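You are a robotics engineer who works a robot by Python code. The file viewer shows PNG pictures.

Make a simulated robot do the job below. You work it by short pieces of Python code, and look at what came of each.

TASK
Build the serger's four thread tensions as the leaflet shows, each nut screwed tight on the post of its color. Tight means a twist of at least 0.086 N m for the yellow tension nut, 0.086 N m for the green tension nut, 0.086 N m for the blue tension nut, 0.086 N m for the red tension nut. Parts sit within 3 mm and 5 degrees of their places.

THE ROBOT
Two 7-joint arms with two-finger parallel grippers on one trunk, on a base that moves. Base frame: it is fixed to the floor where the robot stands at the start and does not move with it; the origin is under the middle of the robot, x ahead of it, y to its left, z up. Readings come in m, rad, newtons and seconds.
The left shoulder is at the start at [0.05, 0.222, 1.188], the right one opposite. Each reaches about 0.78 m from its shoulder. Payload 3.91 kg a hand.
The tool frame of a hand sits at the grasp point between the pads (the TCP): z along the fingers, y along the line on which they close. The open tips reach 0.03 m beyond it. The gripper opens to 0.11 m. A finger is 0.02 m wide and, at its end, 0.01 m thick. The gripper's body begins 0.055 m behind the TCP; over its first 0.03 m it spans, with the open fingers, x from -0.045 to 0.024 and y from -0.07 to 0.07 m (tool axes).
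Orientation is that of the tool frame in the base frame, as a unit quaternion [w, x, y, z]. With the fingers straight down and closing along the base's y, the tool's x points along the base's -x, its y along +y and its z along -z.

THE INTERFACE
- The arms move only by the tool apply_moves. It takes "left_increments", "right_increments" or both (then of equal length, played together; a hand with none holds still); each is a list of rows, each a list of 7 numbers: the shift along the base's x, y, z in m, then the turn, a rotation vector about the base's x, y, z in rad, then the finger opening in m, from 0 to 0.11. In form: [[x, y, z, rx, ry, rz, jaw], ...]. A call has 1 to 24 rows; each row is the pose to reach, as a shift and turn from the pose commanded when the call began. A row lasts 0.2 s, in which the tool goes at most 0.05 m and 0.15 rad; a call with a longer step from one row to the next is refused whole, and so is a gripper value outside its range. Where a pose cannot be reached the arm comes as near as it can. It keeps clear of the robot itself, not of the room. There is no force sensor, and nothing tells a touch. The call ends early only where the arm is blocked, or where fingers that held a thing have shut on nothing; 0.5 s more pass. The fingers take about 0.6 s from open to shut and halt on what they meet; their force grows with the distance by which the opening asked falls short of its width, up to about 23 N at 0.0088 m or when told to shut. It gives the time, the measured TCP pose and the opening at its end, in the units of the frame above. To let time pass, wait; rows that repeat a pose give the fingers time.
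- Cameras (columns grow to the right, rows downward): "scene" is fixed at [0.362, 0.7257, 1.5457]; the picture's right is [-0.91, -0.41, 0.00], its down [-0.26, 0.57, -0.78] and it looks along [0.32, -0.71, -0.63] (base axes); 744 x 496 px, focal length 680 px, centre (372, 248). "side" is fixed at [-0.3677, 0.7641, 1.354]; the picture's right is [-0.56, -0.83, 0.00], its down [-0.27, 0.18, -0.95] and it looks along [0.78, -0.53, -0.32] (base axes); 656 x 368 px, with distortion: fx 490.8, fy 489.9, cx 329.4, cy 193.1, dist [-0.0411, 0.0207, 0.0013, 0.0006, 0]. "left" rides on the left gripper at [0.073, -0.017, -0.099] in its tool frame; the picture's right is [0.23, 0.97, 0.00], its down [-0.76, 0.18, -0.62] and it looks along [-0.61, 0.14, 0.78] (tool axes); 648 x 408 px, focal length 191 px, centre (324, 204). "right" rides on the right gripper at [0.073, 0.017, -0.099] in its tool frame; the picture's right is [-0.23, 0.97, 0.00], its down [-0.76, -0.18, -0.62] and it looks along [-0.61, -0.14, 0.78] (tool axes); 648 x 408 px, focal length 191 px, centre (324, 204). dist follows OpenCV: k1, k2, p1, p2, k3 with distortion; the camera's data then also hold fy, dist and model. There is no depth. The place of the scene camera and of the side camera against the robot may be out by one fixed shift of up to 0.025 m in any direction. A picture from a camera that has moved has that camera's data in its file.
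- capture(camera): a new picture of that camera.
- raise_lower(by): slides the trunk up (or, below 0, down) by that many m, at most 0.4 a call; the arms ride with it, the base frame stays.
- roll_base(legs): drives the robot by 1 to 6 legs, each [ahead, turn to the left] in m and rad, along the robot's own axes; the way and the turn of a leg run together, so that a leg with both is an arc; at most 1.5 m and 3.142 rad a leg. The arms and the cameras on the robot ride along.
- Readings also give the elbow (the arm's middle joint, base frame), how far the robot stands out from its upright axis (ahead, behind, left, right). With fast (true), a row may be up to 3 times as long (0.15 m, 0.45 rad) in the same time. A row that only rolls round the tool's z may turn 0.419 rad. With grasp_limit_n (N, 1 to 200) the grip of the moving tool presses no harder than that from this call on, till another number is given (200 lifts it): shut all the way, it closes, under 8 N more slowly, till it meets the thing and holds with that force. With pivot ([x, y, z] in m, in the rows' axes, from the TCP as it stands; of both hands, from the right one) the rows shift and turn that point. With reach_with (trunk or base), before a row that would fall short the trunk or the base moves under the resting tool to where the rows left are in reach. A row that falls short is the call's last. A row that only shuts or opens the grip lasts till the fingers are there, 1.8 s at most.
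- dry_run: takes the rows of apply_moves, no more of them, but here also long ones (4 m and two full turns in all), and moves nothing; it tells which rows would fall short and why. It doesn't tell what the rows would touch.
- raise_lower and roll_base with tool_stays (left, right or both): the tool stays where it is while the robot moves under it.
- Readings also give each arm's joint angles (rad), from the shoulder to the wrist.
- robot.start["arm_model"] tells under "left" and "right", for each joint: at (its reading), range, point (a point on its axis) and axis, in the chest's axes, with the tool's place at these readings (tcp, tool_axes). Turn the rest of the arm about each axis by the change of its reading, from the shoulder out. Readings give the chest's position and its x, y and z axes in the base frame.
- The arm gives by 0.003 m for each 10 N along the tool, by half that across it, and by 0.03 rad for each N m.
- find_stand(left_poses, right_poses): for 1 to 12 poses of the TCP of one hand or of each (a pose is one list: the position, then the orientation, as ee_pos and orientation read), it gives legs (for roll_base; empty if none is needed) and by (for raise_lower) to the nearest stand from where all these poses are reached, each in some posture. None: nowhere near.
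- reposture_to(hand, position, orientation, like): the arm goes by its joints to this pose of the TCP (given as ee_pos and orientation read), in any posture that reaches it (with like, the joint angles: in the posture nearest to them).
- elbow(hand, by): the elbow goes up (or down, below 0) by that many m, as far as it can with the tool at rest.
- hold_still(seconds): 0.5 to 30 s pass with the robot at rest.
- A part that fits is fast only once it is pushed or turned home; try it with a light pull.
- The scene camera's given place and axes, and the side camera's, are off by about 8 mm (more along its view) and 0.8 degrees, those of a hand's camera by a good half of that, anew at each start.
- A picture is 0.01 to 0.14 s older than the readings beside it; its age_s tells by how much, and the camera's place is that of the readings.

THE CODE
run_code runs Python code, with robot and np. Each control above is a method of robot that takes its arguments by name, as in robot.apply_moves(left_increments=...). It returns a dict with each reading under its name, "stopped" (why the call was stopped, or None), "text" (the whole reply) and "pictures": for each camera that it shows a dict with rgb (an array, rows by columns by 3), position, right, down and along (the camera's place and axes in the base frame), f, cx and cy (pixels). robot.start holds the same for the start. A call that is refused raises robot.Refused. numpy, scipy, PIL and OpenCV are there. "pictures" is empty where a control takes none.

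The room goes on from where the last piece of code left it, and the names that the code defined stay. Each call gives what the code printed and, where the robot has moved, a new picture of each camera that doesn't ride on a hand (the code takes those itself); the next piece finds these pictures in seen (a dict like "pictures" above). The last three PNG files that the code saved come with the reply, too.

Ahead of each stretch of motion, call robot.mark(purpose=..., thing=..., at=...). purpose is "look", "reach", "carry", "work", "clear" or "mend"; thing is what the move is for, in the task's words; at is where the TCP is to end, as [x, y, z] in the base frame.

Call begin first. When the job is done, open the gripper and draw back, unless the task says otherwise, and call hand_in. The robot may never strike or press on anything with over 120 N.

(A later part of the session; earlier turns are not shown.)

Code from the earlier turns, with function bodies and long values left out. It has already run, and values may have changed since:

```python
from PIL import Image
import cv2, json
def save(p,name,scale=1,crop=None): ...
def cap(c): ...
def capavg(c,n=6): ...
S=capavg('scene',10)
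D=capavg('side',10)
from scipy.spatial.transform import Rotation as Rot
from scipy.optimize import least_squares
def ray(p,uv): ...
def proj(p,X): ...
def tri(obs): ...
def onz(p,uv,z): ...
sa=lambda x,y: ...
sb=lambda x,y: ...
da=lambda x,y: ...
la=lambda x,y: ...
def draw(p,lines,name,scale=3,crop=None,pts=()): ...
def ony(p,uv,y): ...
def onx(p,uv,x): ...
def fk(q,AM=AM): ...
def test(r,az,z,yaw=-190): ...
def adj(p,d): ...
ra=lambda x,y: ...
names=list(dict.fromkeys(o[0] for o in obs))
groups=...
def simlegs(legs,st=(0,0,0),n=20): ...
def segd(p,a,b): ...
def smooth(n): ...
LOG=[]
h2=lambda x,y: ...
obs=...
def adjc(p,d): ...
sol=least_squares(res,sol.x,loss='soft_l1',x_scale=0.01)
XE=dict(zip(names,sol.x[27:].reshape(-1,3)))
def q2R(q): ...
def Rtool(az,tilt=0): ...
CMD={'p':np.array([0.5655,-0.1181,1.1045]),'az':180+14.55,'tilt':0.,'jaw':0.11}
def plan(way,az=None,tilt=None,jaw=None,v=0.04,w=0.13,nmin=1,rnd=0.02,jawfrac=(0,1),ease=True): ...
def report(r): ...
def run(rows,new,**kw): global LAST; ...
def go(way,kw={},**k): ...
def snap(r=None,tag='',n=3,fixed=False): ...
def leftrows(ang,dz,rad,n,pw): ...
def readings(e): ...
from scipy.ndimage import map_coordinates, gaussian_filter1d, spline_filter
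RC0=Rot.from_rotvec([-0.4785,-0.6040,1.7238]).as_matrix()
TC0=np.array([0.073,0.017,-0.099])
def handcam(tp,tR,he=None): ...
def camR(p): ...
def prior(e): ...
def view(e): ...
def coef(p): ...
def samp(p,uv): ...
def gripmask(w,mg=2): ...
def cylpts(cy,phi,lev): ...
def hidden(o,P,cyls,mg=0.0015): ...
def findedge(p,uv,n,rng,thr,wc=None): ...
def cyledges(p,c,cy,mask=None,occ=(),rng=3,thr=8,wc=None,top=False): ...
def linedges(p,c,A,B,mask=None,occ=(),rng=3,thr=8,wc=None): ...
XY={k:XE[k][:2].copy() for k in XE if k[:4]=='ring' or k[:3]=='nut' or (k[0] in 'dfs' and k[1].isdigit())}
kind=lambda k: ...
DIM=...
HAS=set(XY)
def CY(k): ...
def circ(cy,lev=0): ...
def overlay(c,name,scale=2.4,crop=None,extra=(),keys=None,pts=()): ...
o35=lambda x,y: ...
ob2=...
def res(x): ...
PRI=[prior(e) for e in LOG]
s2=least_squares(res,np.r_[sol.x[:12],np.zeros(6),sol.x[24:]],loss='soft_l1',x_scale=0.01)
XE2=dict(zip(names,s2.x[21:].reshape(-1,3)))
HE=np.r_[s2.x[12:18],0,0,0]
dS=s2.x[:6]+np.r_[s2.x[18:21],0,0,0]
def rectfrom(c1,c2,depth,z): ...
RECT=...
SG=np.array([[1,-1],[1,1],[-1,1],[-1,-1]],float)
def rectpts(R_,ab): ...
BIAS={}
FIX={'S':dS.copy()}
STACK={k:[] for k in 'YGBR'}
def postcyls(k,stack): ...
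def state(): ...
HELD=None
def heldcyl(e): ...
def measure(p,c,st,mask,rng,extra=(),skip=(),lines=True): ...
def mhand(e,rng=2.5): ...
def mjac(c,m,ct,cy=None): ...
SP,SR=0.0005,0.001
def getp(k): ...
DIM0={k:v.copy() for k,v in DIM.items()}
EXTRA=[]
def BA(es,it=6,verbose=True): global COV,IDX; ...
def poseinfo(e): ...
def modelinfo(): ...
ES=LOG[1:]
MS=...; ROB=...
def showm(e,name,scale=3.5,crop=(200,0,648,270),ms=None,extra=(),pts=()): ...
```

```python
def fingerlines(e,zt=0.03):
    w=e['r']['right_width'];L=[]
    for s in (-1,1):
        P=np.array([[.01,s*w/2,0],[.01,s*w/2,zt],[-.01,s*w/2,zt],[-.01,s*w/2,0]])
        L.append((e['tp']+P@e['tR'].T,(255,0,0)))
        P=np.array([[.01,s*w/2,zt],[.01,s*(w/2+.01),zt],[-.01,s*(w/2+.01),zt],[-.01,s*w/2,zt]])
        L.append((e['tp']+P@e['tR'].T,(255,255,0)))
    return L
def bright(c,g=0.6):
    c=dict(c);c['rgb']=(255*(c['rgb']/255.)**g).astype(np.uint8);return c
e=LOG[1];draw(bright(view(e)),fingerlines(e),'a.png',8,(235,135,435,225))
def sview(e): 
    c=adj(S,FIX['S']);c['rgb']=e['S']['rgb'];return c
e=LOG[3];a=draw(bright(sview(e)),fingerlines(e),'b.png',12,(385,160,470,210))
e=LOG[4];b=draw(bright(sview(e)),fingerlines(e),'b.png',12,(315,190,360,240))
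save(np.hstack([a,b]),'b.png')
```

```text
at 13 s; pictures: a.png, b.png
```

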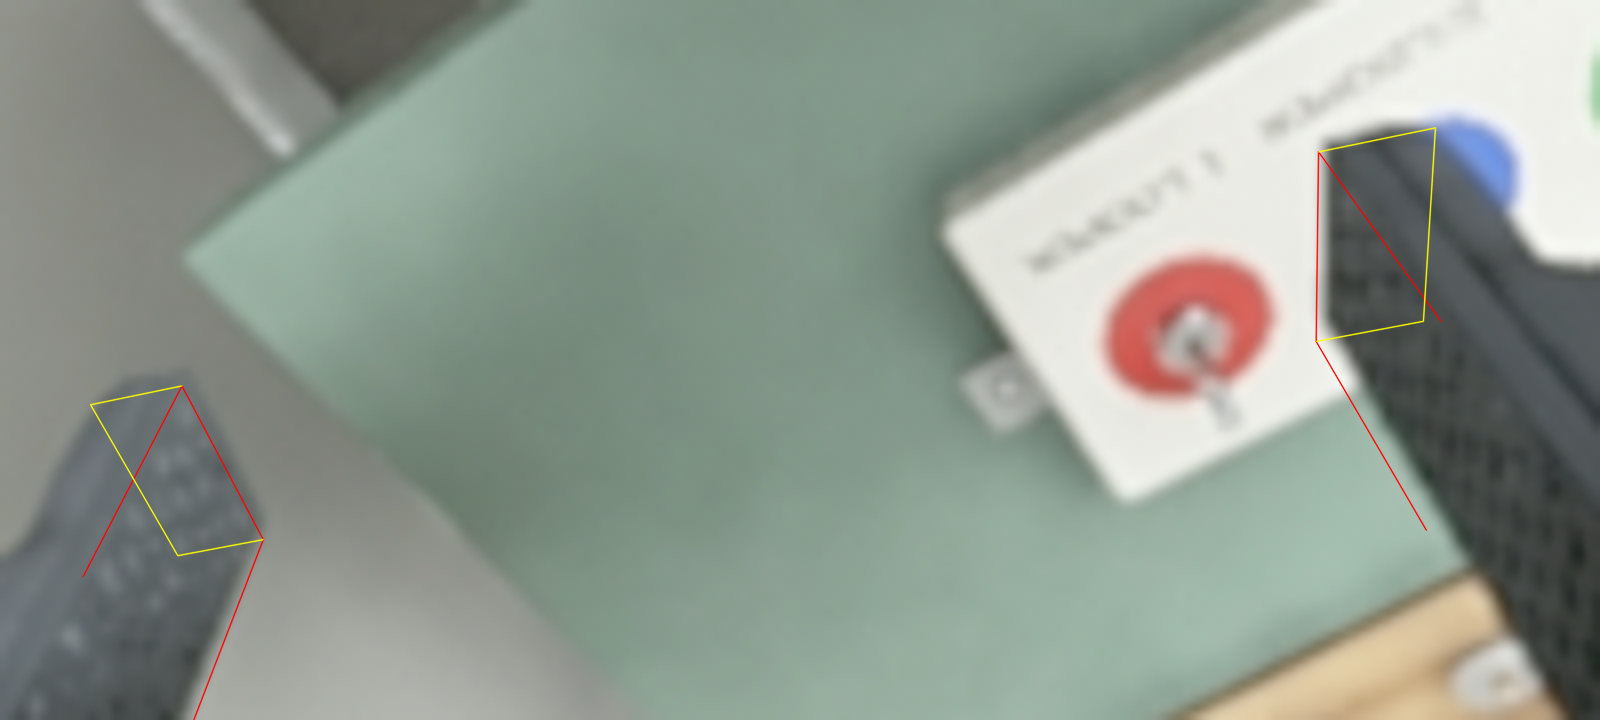

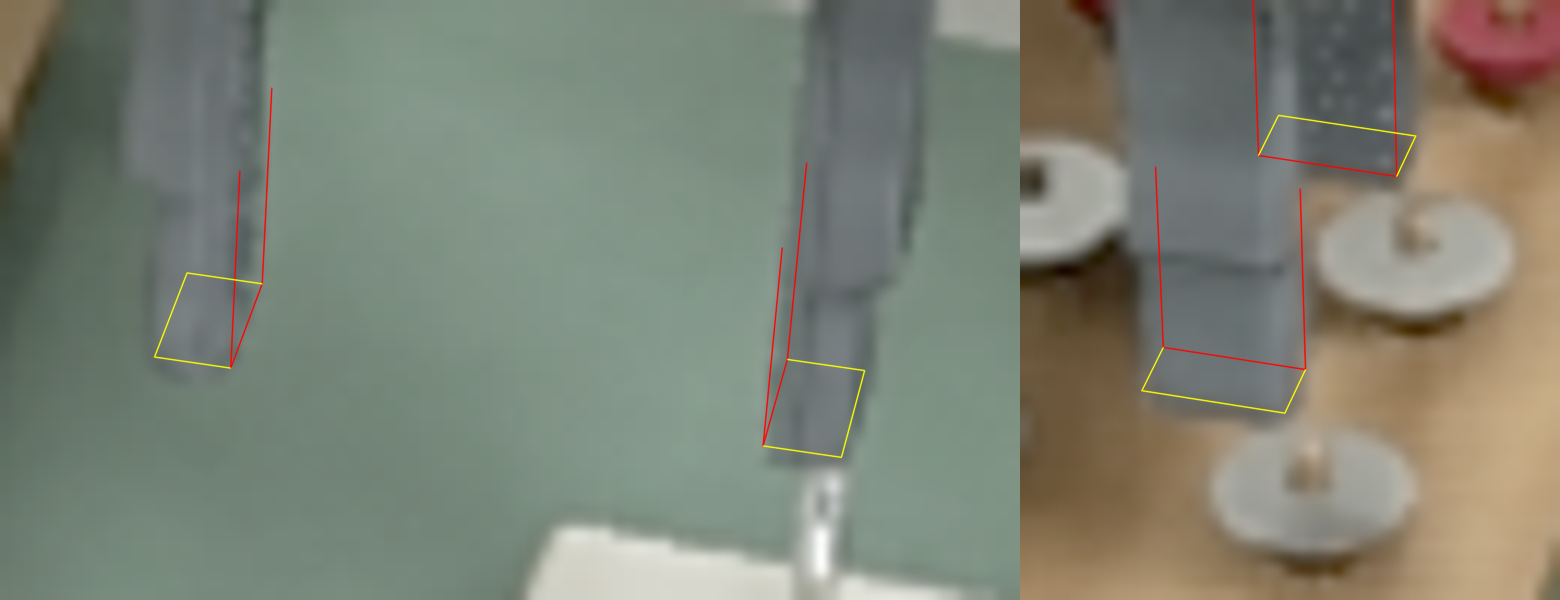

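```python
HEZ=-0.0033
EXTRA[:]=[lambda:[(np.array([HE[2]-HEZ,HE[1]+0.0011]),np.array([1/0.0001,1/0.0003]),{'he':np.eye(9)[[2,1]]})]]
BA(ES)
for e in ES:mhand(e,2)
MS=measure(S,adj(S,FIX['S']),LOG[0]['st'],None,2,skip=('d03',));BA(ES);modelinfo()
for e in ES:print(poseinfo(e))
e=LOG[1];a=draw(bright(view(e)),fingerlines(e),'a.png',8,(235,135,435,225))
e=LOG[4];b=draw(bright(view(e)),fingerlines(e),'a.png',8,(235,135,435,225));save(np.vstack([a,b]),'a.png')
def postlines(k,hc=0.008,rc=0.009,ht=0.048,rt=0.003):
    x,y=XY['ring'+k];z=DIM['ring'][0]
    return [(circ([x,y,z+hc,rc,0]),(255,0,0)),(circ([x,y,z,rc,0]),(255,0,255)),(circ([x,y,z+ht,rt,0]),(255,0,0))]
c=adj(S,FIX['S']);a=draw(c,[],'b.png',18,(408,238,452,312));b=draw(c,postlines('Y')+postlines('G'),'b.png',18,(408,238,452,312));save(np.hstack([a,b]),'b.png')
c=view(LOG[3]);a=draw(c,[],'c.png',10,(270,75,340,220));b=draw(c,postlines('B')+postlines('G')+postlines('R'),'c.png',10,(270,75,340,220));save(np.hstack([a,b]),'c.png')
```

```text
HE [ 4.7744 -1.0143 -3.2967  6.9269  2.3365 -0.9557] [-0.0153  0.0514  0.0832] sd [0.5539 0.2632 0.0999 0.8115 1.0772 1.7825]
ring [838.2806  24.1847   0.    ] [0.6659 0.0687 0.001 ]
d [838.7621  14.0693   0.6223] [0.667  0.0477 0.1132]
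f [840.7456  11.4731   0.3989] [0.6805 0.0625 0.1722]
s [845.2786   6.5669  16.6302] [0.7592 0.1356 0.3425]
nut [846.8854  15.022   18.4436] [0.7543 0.2054 0.37  ]
{'board': array([ 0.8847, -0.1861,  0.1925,  0.1207,  0.1511,  0.8256]), 'plate': array([ 0.5937, -0.0951,  0.1107,  0.0545,  0.1412,  0.8367])} {('b', 'ring', 'h'): -0.62, ('b', 'd', 'h'): 0.06, ('b', 'f', 'h'): -0.19, ('b', 'nut', 'h'): -0.14, ('b', 'plate', 'h'): 0.03, ('b', 's', 'h'): -0.03, ('b', 'board', 'h'): -0.05, ('b', 'd', 's'): -0.0, ('b', 'f', 's'): -0.1, ('b', 'nut', 's'): -0.08, ('b', 'ring', 's'): -0.38, ('b', 's', 's'): 0.03, ('b', 'board', 's'): -0.0, ('b', 'plate', 's'): 0.01}
roll1: n 3 med 0.08 vis-read [ 0.1 -0.2 -0.4] [-0.9  0.5 -0.9]
roll2: n 13 med 0.07 vis-read [-0.1  0.2  0.3] [-0.1  0.5 -1.2]
way1: n 21 med 0.10 vis-read [0.1 0.2 0.2] [-0.1 -1.   1.5] vis-cmd [-0.06 -0.25 -0.76] [-2.2  0.7 -1.2]
hover d00: n 12 med 0.13 vis-read [-0.  -0.2 -0.2] [0.2 0.5 0.5] vis-cmd [ 0.53  0.48 -0.34] [-4.4  0.5  0.3]
at 13 s; pictures: a.png, b.png, c.png
```

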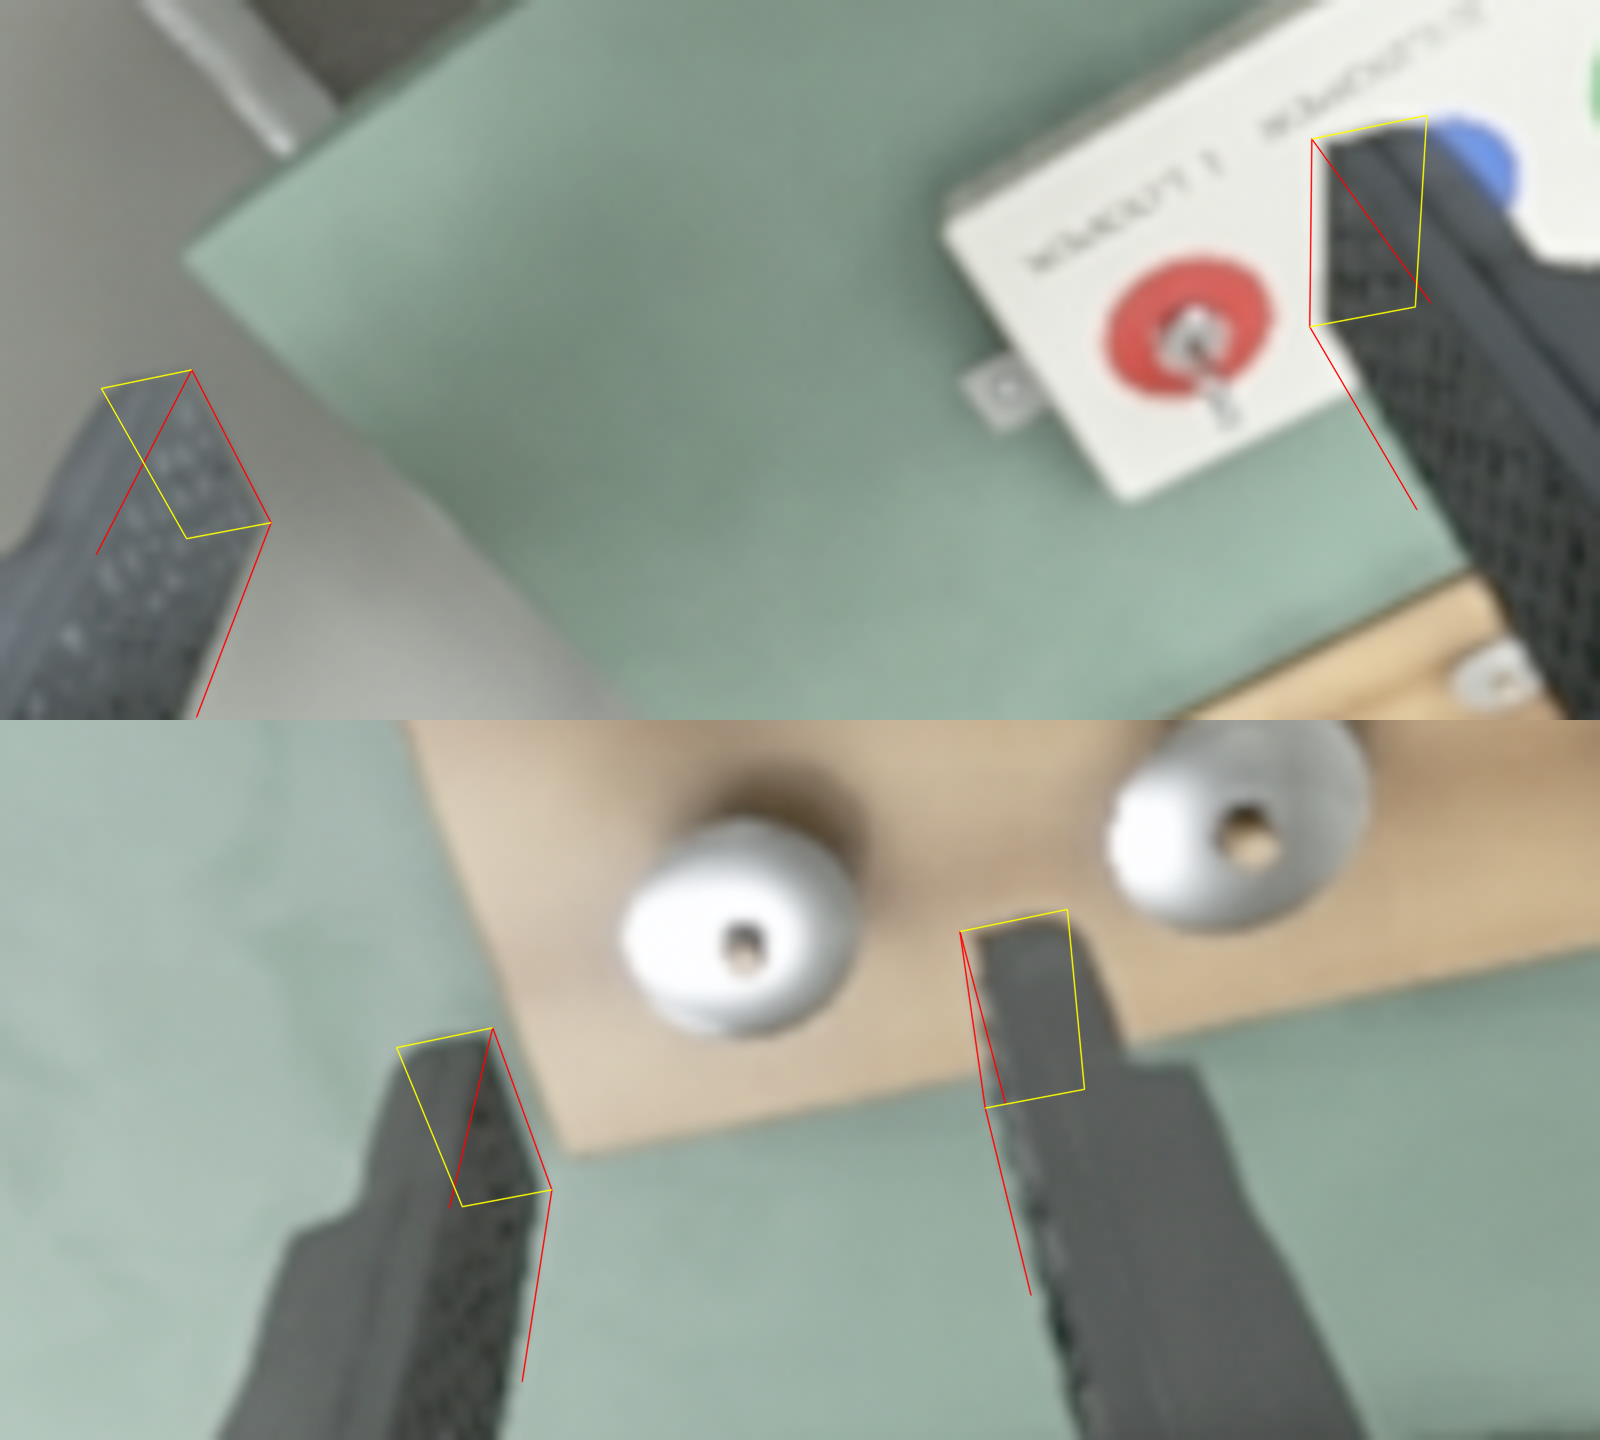

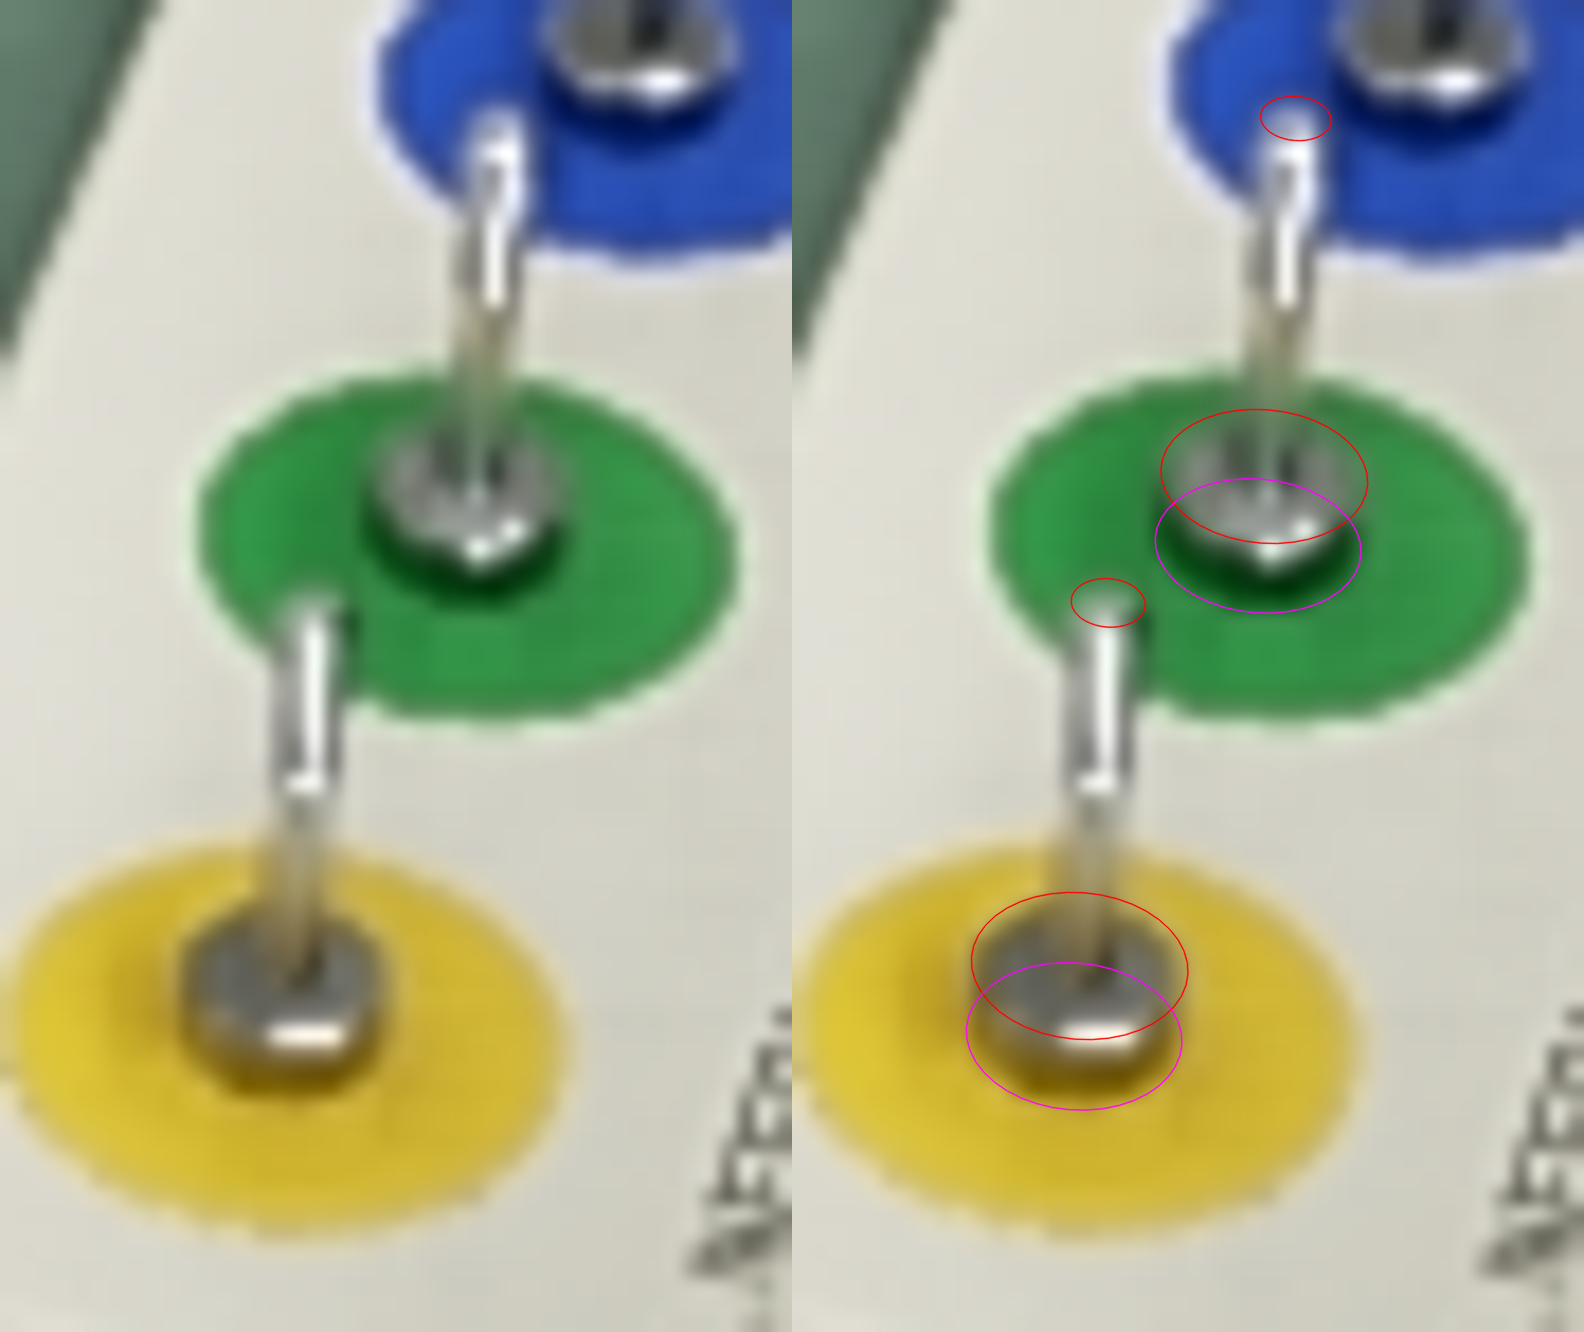

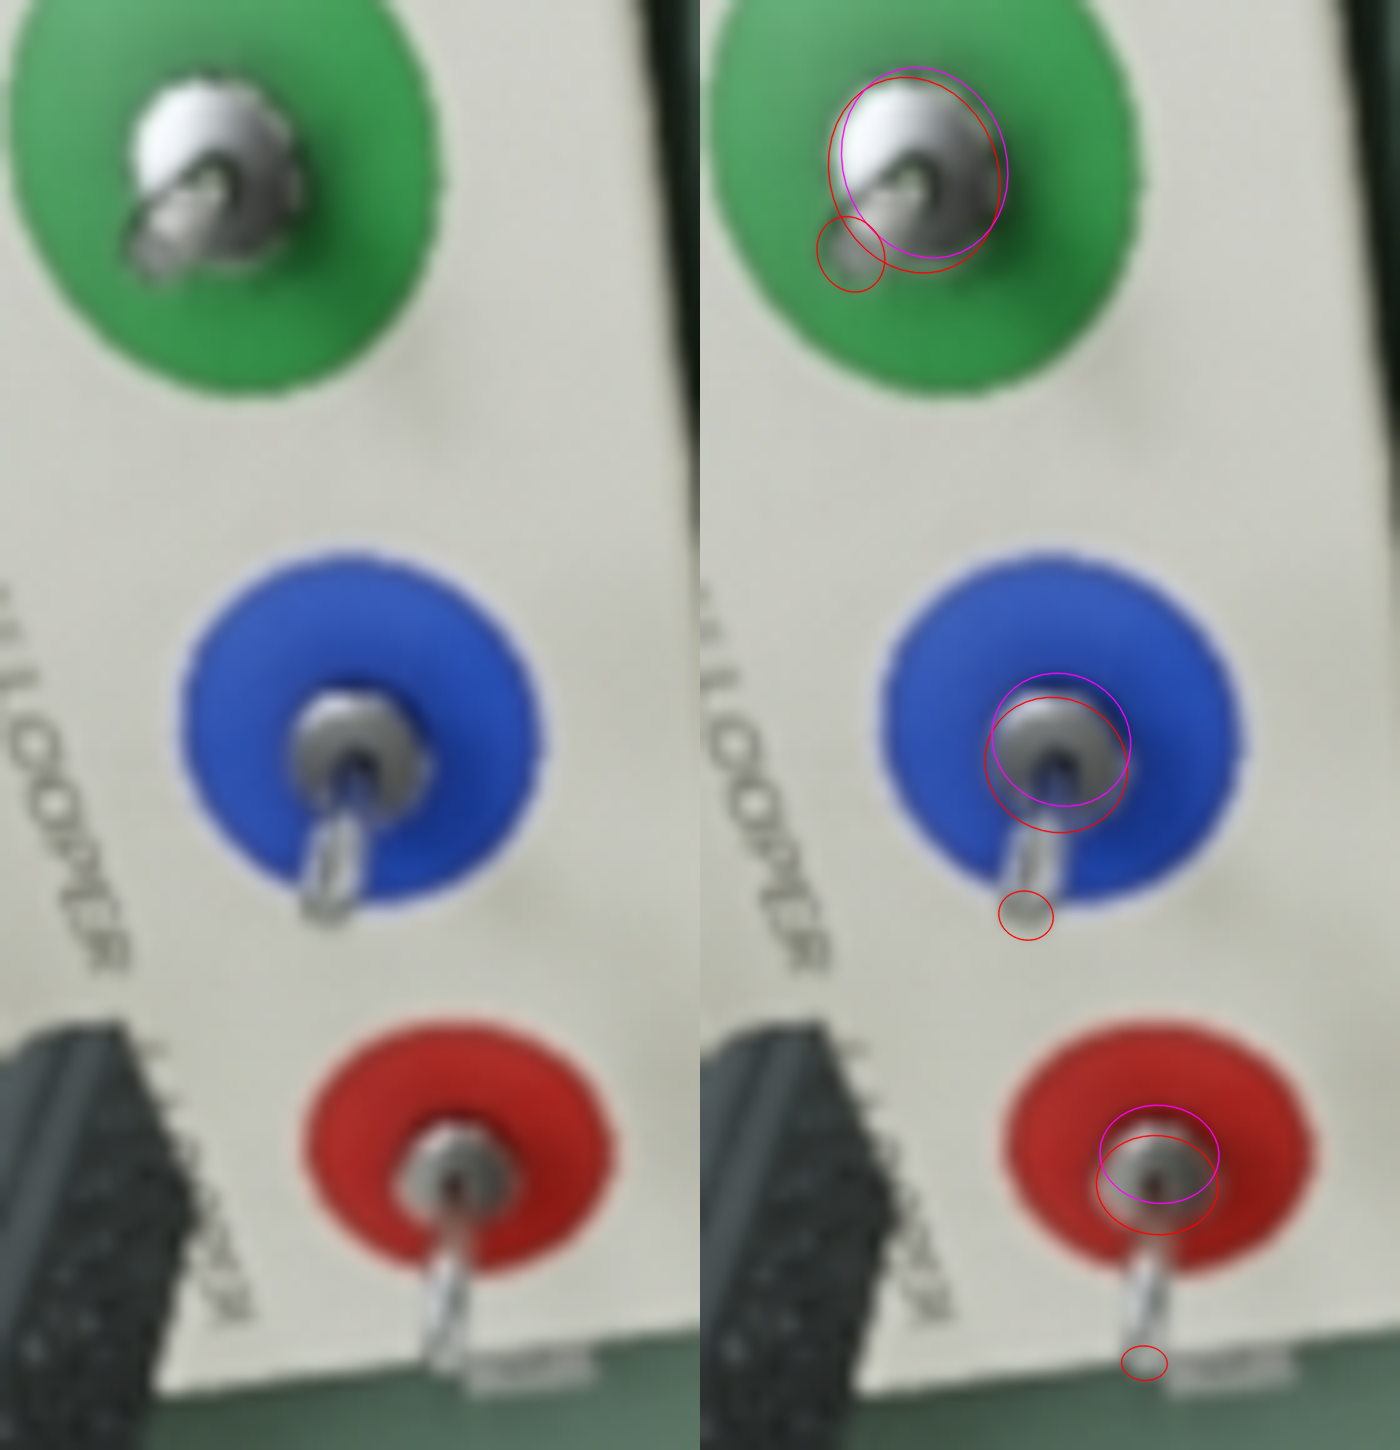

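```python
RECT['board'][3:]=[0.12,0.15,DIM['d'][0]-0.012];RECT['board'][:3]=[0.8845,-0.1857,0.1912]
DIM['nut'][:]=[DIM['d'][0]+0.008,0.0151,0.0187]
EXTRA.append(lambda:[(RECT['board'][3:5]-[0.12,0.15],np.full(2,1/0.0002),{('rect','board'):np.eye(6)[3:5]})])
for _ in range(2):
    for e in ES:mhand(e,2)
    MS=measure(S,adj(S,FIX['S']),LOG[0]['st'],None,2,skip=('d03',));BA(ES)
modelinfo()
def solvepose(e,sched=((3.5,1.0),(2,0.35))):
    global ROB
    view(e)
    if 'pr' not in e:e['pr']=prior(e)
    for rng,rob in sched:
        ROB=rob;mhand(e,rng)
        for _ in range(6):
            c=view(e);W=1/np.r_[[SP]*3,[SR]*3]**2;H=np.diag(W);G=W*np.r_[e['tp']-e['pr'][0],Rot.from_matrix(e['tR']@e['pr'][1].T).as_rotvec()]
            for m in e['m']:
                r,w,g,P,xy,J=mjac(c,m,'h');A=np.c_[-g,-np.cross(P-e['tp'],g)]*w[:,None];H+=A.T@A;G+=A.T@(r*w)
            dx=-np.linalg.solve(H,G);e['tp']=e['tp']+dx[:3];e['tR']=Rot.from_rotvec(dx[3:]).as_matrix()@e['tR']
    e['sd']=np.sqrt(np.diag(np.linalg.inv(H)))
def look(tag,skip=(),n=3,keep=True,pr=True):
    e=snap(tag=tag,n=n);e['S']=cap('scene');e['st']=state();e['skip']=tuple(skip);solvepose(e)
    if keep: ES.append(e)
    if pr: print(poseinfo(e),'sd',np.round(e['sd'][:3]*1e3,2))
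    return e
def tip(e,t): return e['tp']+e['tR']@np.array(t)
ZT=0.0235
e=LOG[-1];d=CY('d00')[:3]-tip(e,[0,0,ZT]);print(d)
r=go([CMD['p']+d],jaw=0.038,v=0.02)
e=look('at d00');print('off',e['tR'].T@(CY('d00')[:3]-e['tp'])*1e3)
showm(e,'a.png')
```

```text
HE [ 4.7846 -1.0161 -3.2967  6.9012  2.3217 -0.9218] [-0.015   0.0502  0.0814] sd [0.5484 0.2632 0.0999 0.8097 1.0745 1.7816]
ring [838.2715  24.1842   0.    ] [0.6624 0.0686 0.001 ]
d [838.7734  14.0689   0.6254] [0.6642 0.0474 0.1132]
f [840.7555  11.4727   0.4001] [0.6779 0.0623 0.1722]
s [845.2895   6.5669  16.6299] [0.7576 0.1355 0.3424]
nut [846.913   15.0312  18.4329] [0.7533 0.205  0.3721]
{'board': array([ 0.8845, -0.1853,  0.1925,  0.12  ,  0.15  ,  0.8268]), 'plate': array([ 0.5937, -0.0951,  0.1106,  0.0545,  0.1412,  0.8367])} {('b', 'ring', 'h'): -0.62, ('b', 'd', 'h'): 0.06, ('b', 'f', 'h'): -0.19, ('b', 'nut', 'h'): -0.15, ('b', 'plate', 'h'): 0.03, ('b', 's', 'h'): -0.03, ('b', 'board', 'h'): -0.05, ('b', 'd', 's'): -0.0, ('b', 'f', 's'): -0.1, ('b', 'nut', 's'): -0.08, ('b', 'ring', 's'): -0.38, ('b', 's', 's'): 0.03, ('b', 'board', 's'): 0.0, ('b', 'plate', 's'): 0.01}
[-0.0035 -0.0005 -0.0424]
t 14.0 cmd [ 0.7765 -0.088   0.8626] err mm [ 0.1 -1.4  1.6] rot mrad [-6.  1. -0.] w 0.0379 q [1.196, 0.682, -1.501, 1.651, -1.876, 1.433, 1.059] chest z 1.1878  
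at d00: n 10 med 0.16 vis-read [ 0.3 -0.2 -0.1] [1.  1.4 0.7] vis-cmd [ 1.   -1.51  0.51] [-4.2  1.9  0.8] sd [0.04 0.03 0.07]
off [-0.0853 -2.0404 24.34  ]
at 14 s; pictures: scene, side, a.png
```

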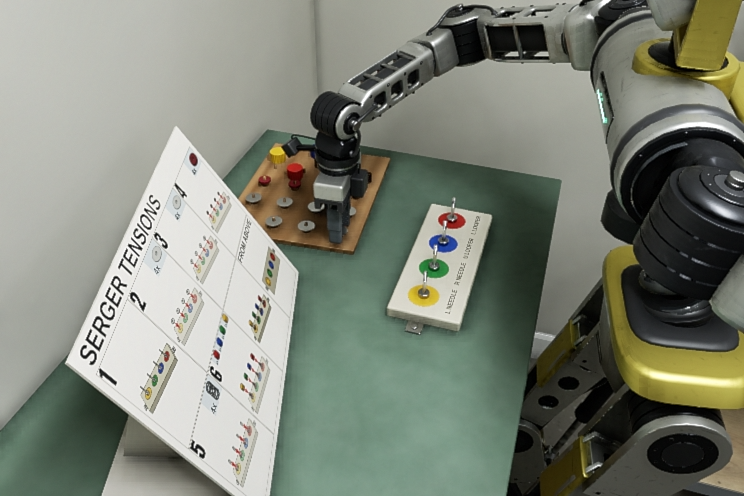

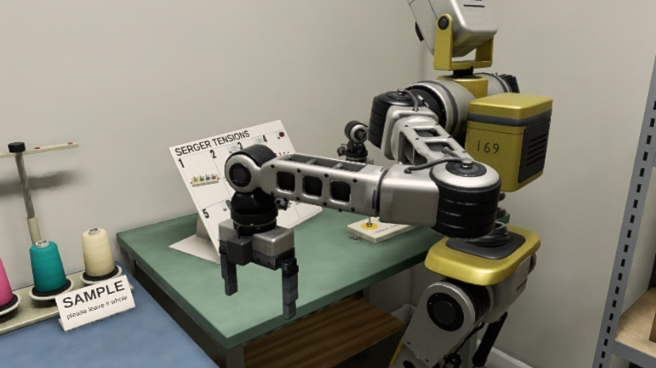

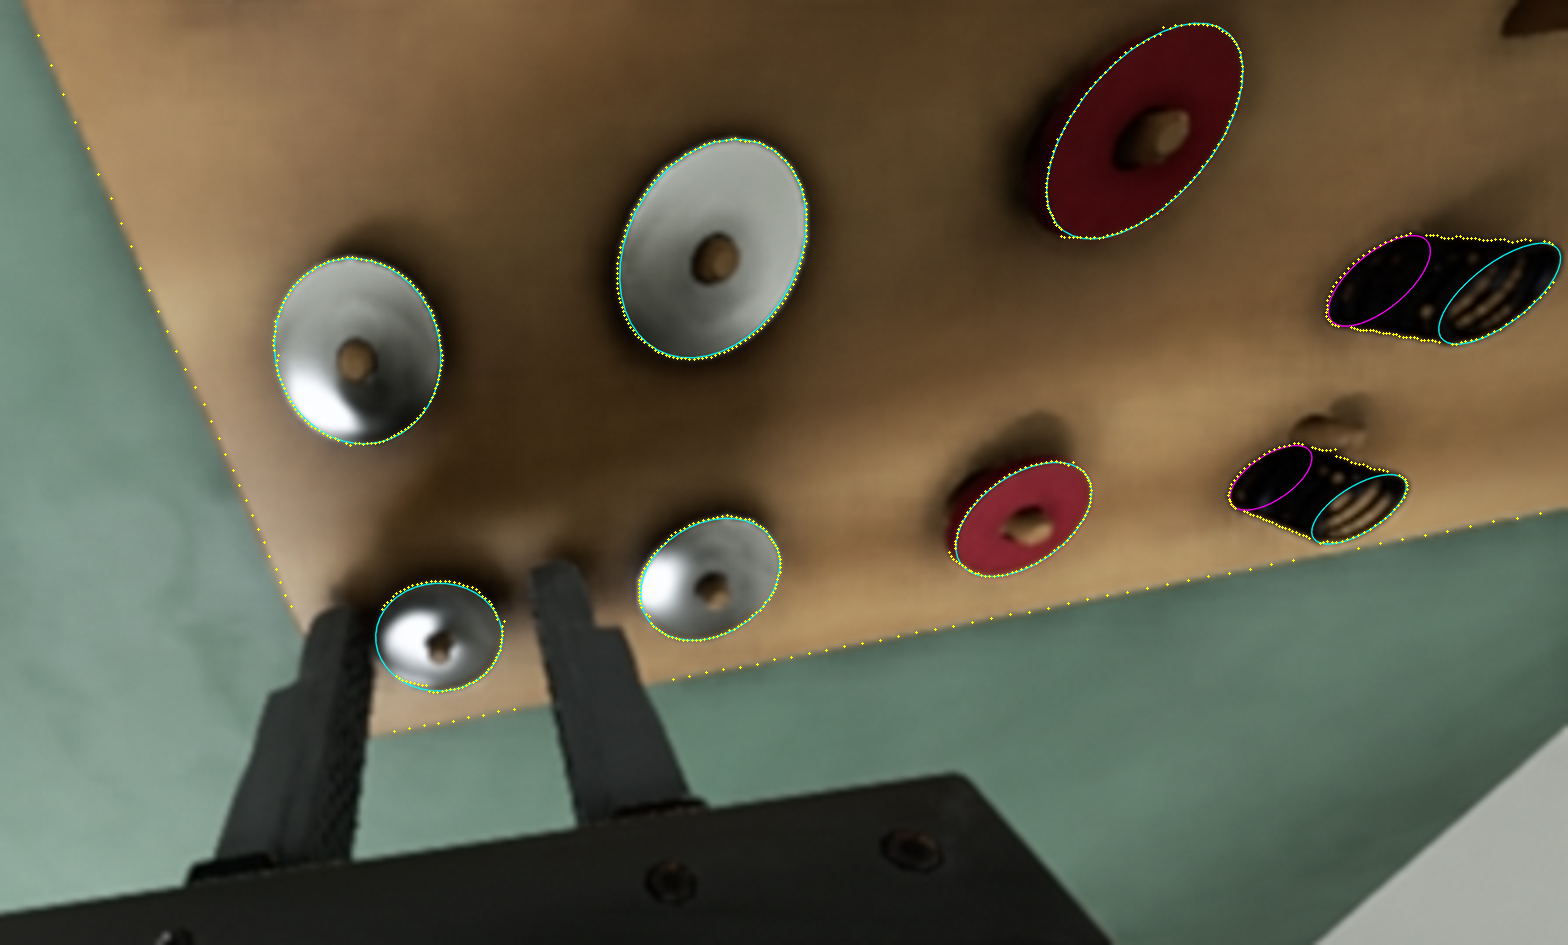

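```python
e2=look('again',keep=False)
d=CY('d00')[:3]-tip(e2,[0,0,ZT]);print(d)
rows,new=plan([CMD['p']+d]);rows.append(rows[-1][:6]+[0.0]);new['jaw']=0.0
r=run(rows,new,grasp_limit_n=8)
e=look('grip d00',skip=['d00']);print('off',e['tR'].T@(CY('d00')[:3]-e['tp'])*1e3)
showm(e,'a.png',10,(270,140,390,225))
```

```text
again: n 10 med 0.16 vis-read [ 0.3 -0.2 -0.1] [1.  1.3 0.8] vis-cmd [ 1.   -1.51  0.51] [-4.2  1.9  0.9] sd [0.04 0.03 0.07]
[-0.0004  0.002  -0.0008]
t 15.4 cmd [ 0.7761 -0.086   0.8618] err mm [ 1.1 -0.2  0.9] rot mrad [2. 4. 2.] w 0.0276 q [1.192, 0.679, -1.499, 1.648, -1.874, 1.428, 1.058] chest z 1.1877  
grip d00: n 9 med 0.16 vis-read [ 0.1 -0.8 -0.3] [ 0.2  1.2 -0.1] vis-cmd [ 0.86 -1.24  0.  ] [1.2 4.6 1.6] sd [0.04 0.04 0.08]
off [ 0.1243  0.4174 22.9946]
at 15 s; pictures: scene, side, a.png
```

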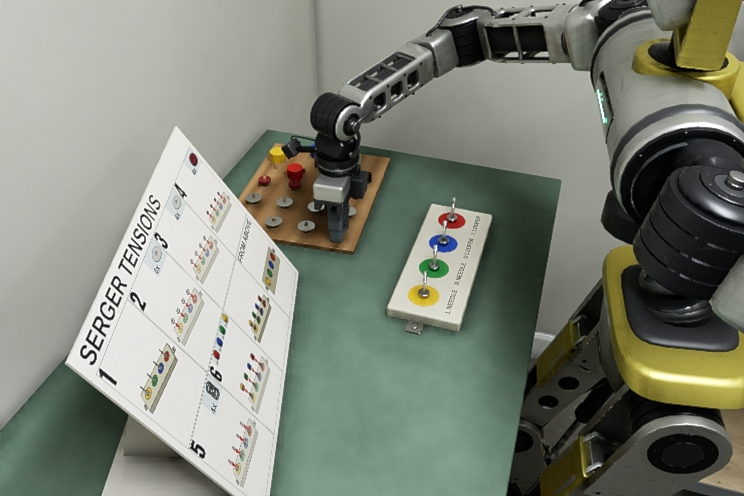

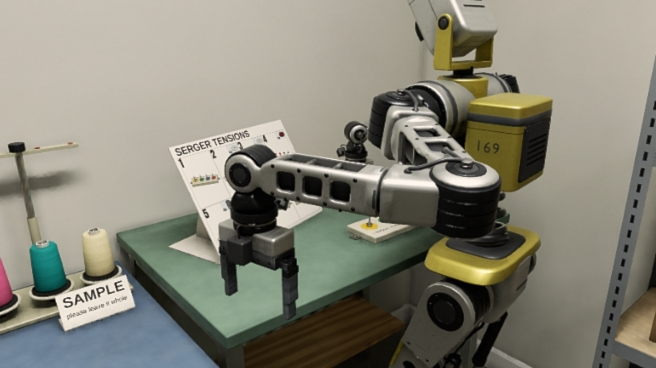

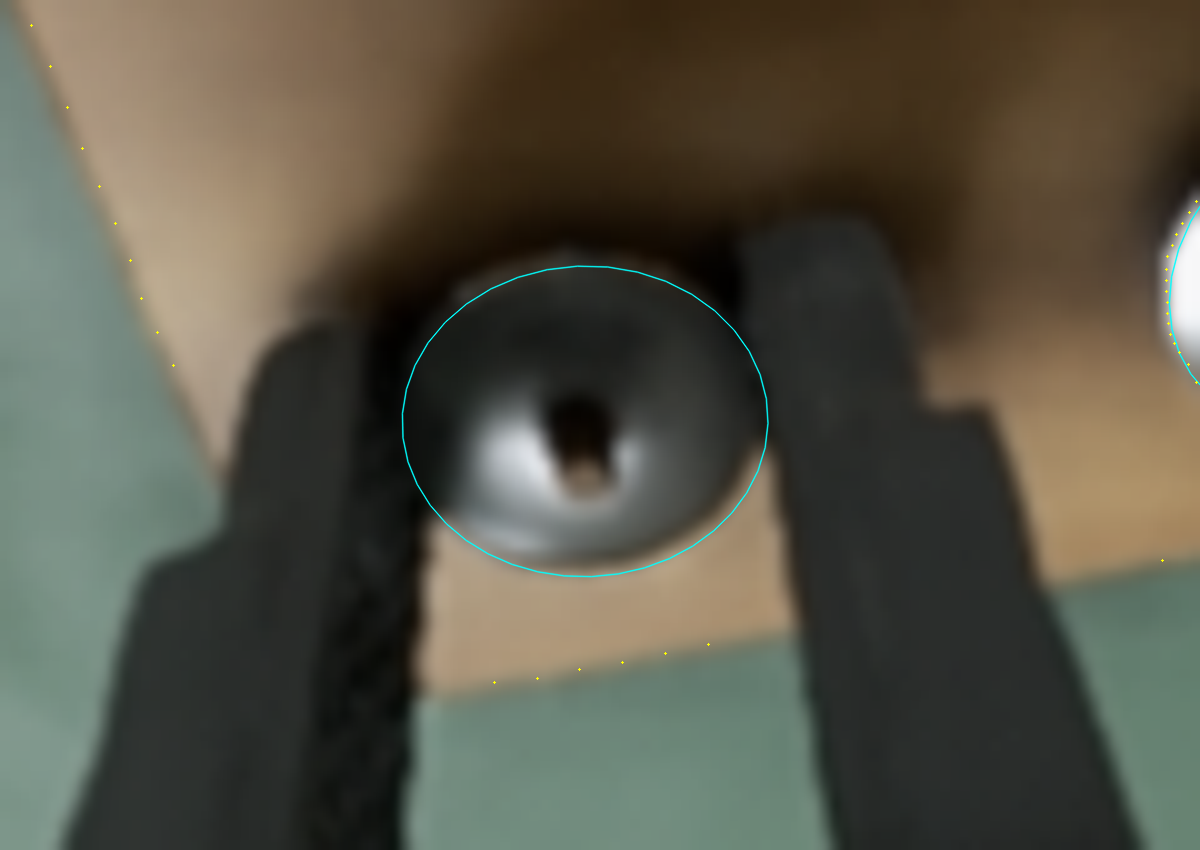

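```python
def POST(k,h=0.047): return np.r_[XY['ring'+k],DIM['ring'][0]+h]
HELD={'k':'d00','t':e['tR'].T@(CY('d00')[:3]-e['tp'])};HAS.discard('d00')
tgt=POST('Y')+[0,0,0.004+0.002+HELD['t'][2]]
robot.mark(purpose='carry',thing='first tension disc onto the yellow post',at=list(POST('Y',0.033)))
r=go([np.r_[CMD['p'][:2],0.90],tgt+[0,0,0.02],tgt],v=0.045)
e=look('hover Y');print('off',(tip(e,HELD['t'])-POST('Y'))*1e3)
def heldlines(e,rh=0.0036):
    h=e['st']['held'];R_=DIM[kind(h['k'])][1]
    return [(e['tp']+circ([*h['t'],r_,0])@e['tR'].T,(255,0,0)) for r_ in (R_,rh)]
showm(e,'a.png',3,(130,0,648,270));showm(e,'b.png',10,(270,110,390,225),extra=heldlines(e)+postlines('Y',0.007,0.0085,0.047))
```

```text
t 17.5 cmd [0.5919 0.0025 0.9143] err mm [-0.8  0.5  0.2] rot mrad [ 0. -2. -2.] w 0.0276 q [1.213, 0.407, -1.548, 2.133, -1.915, 1.644, 1.789] chest z 1.1879  
hover Y: n 7 med 0.10 vis-read [-0.8 -0.   0. ] [-1.8 -0.2  2. ] vis-cmd [-2.02  0.25 -0.49] [-1.7 -2.3  1.2] sd [0.07 0.04 0.1 ]
off [-1.7662 -0.1758  5.5149]
at 18 s; pictures: scene, side, a.png, b.png
```

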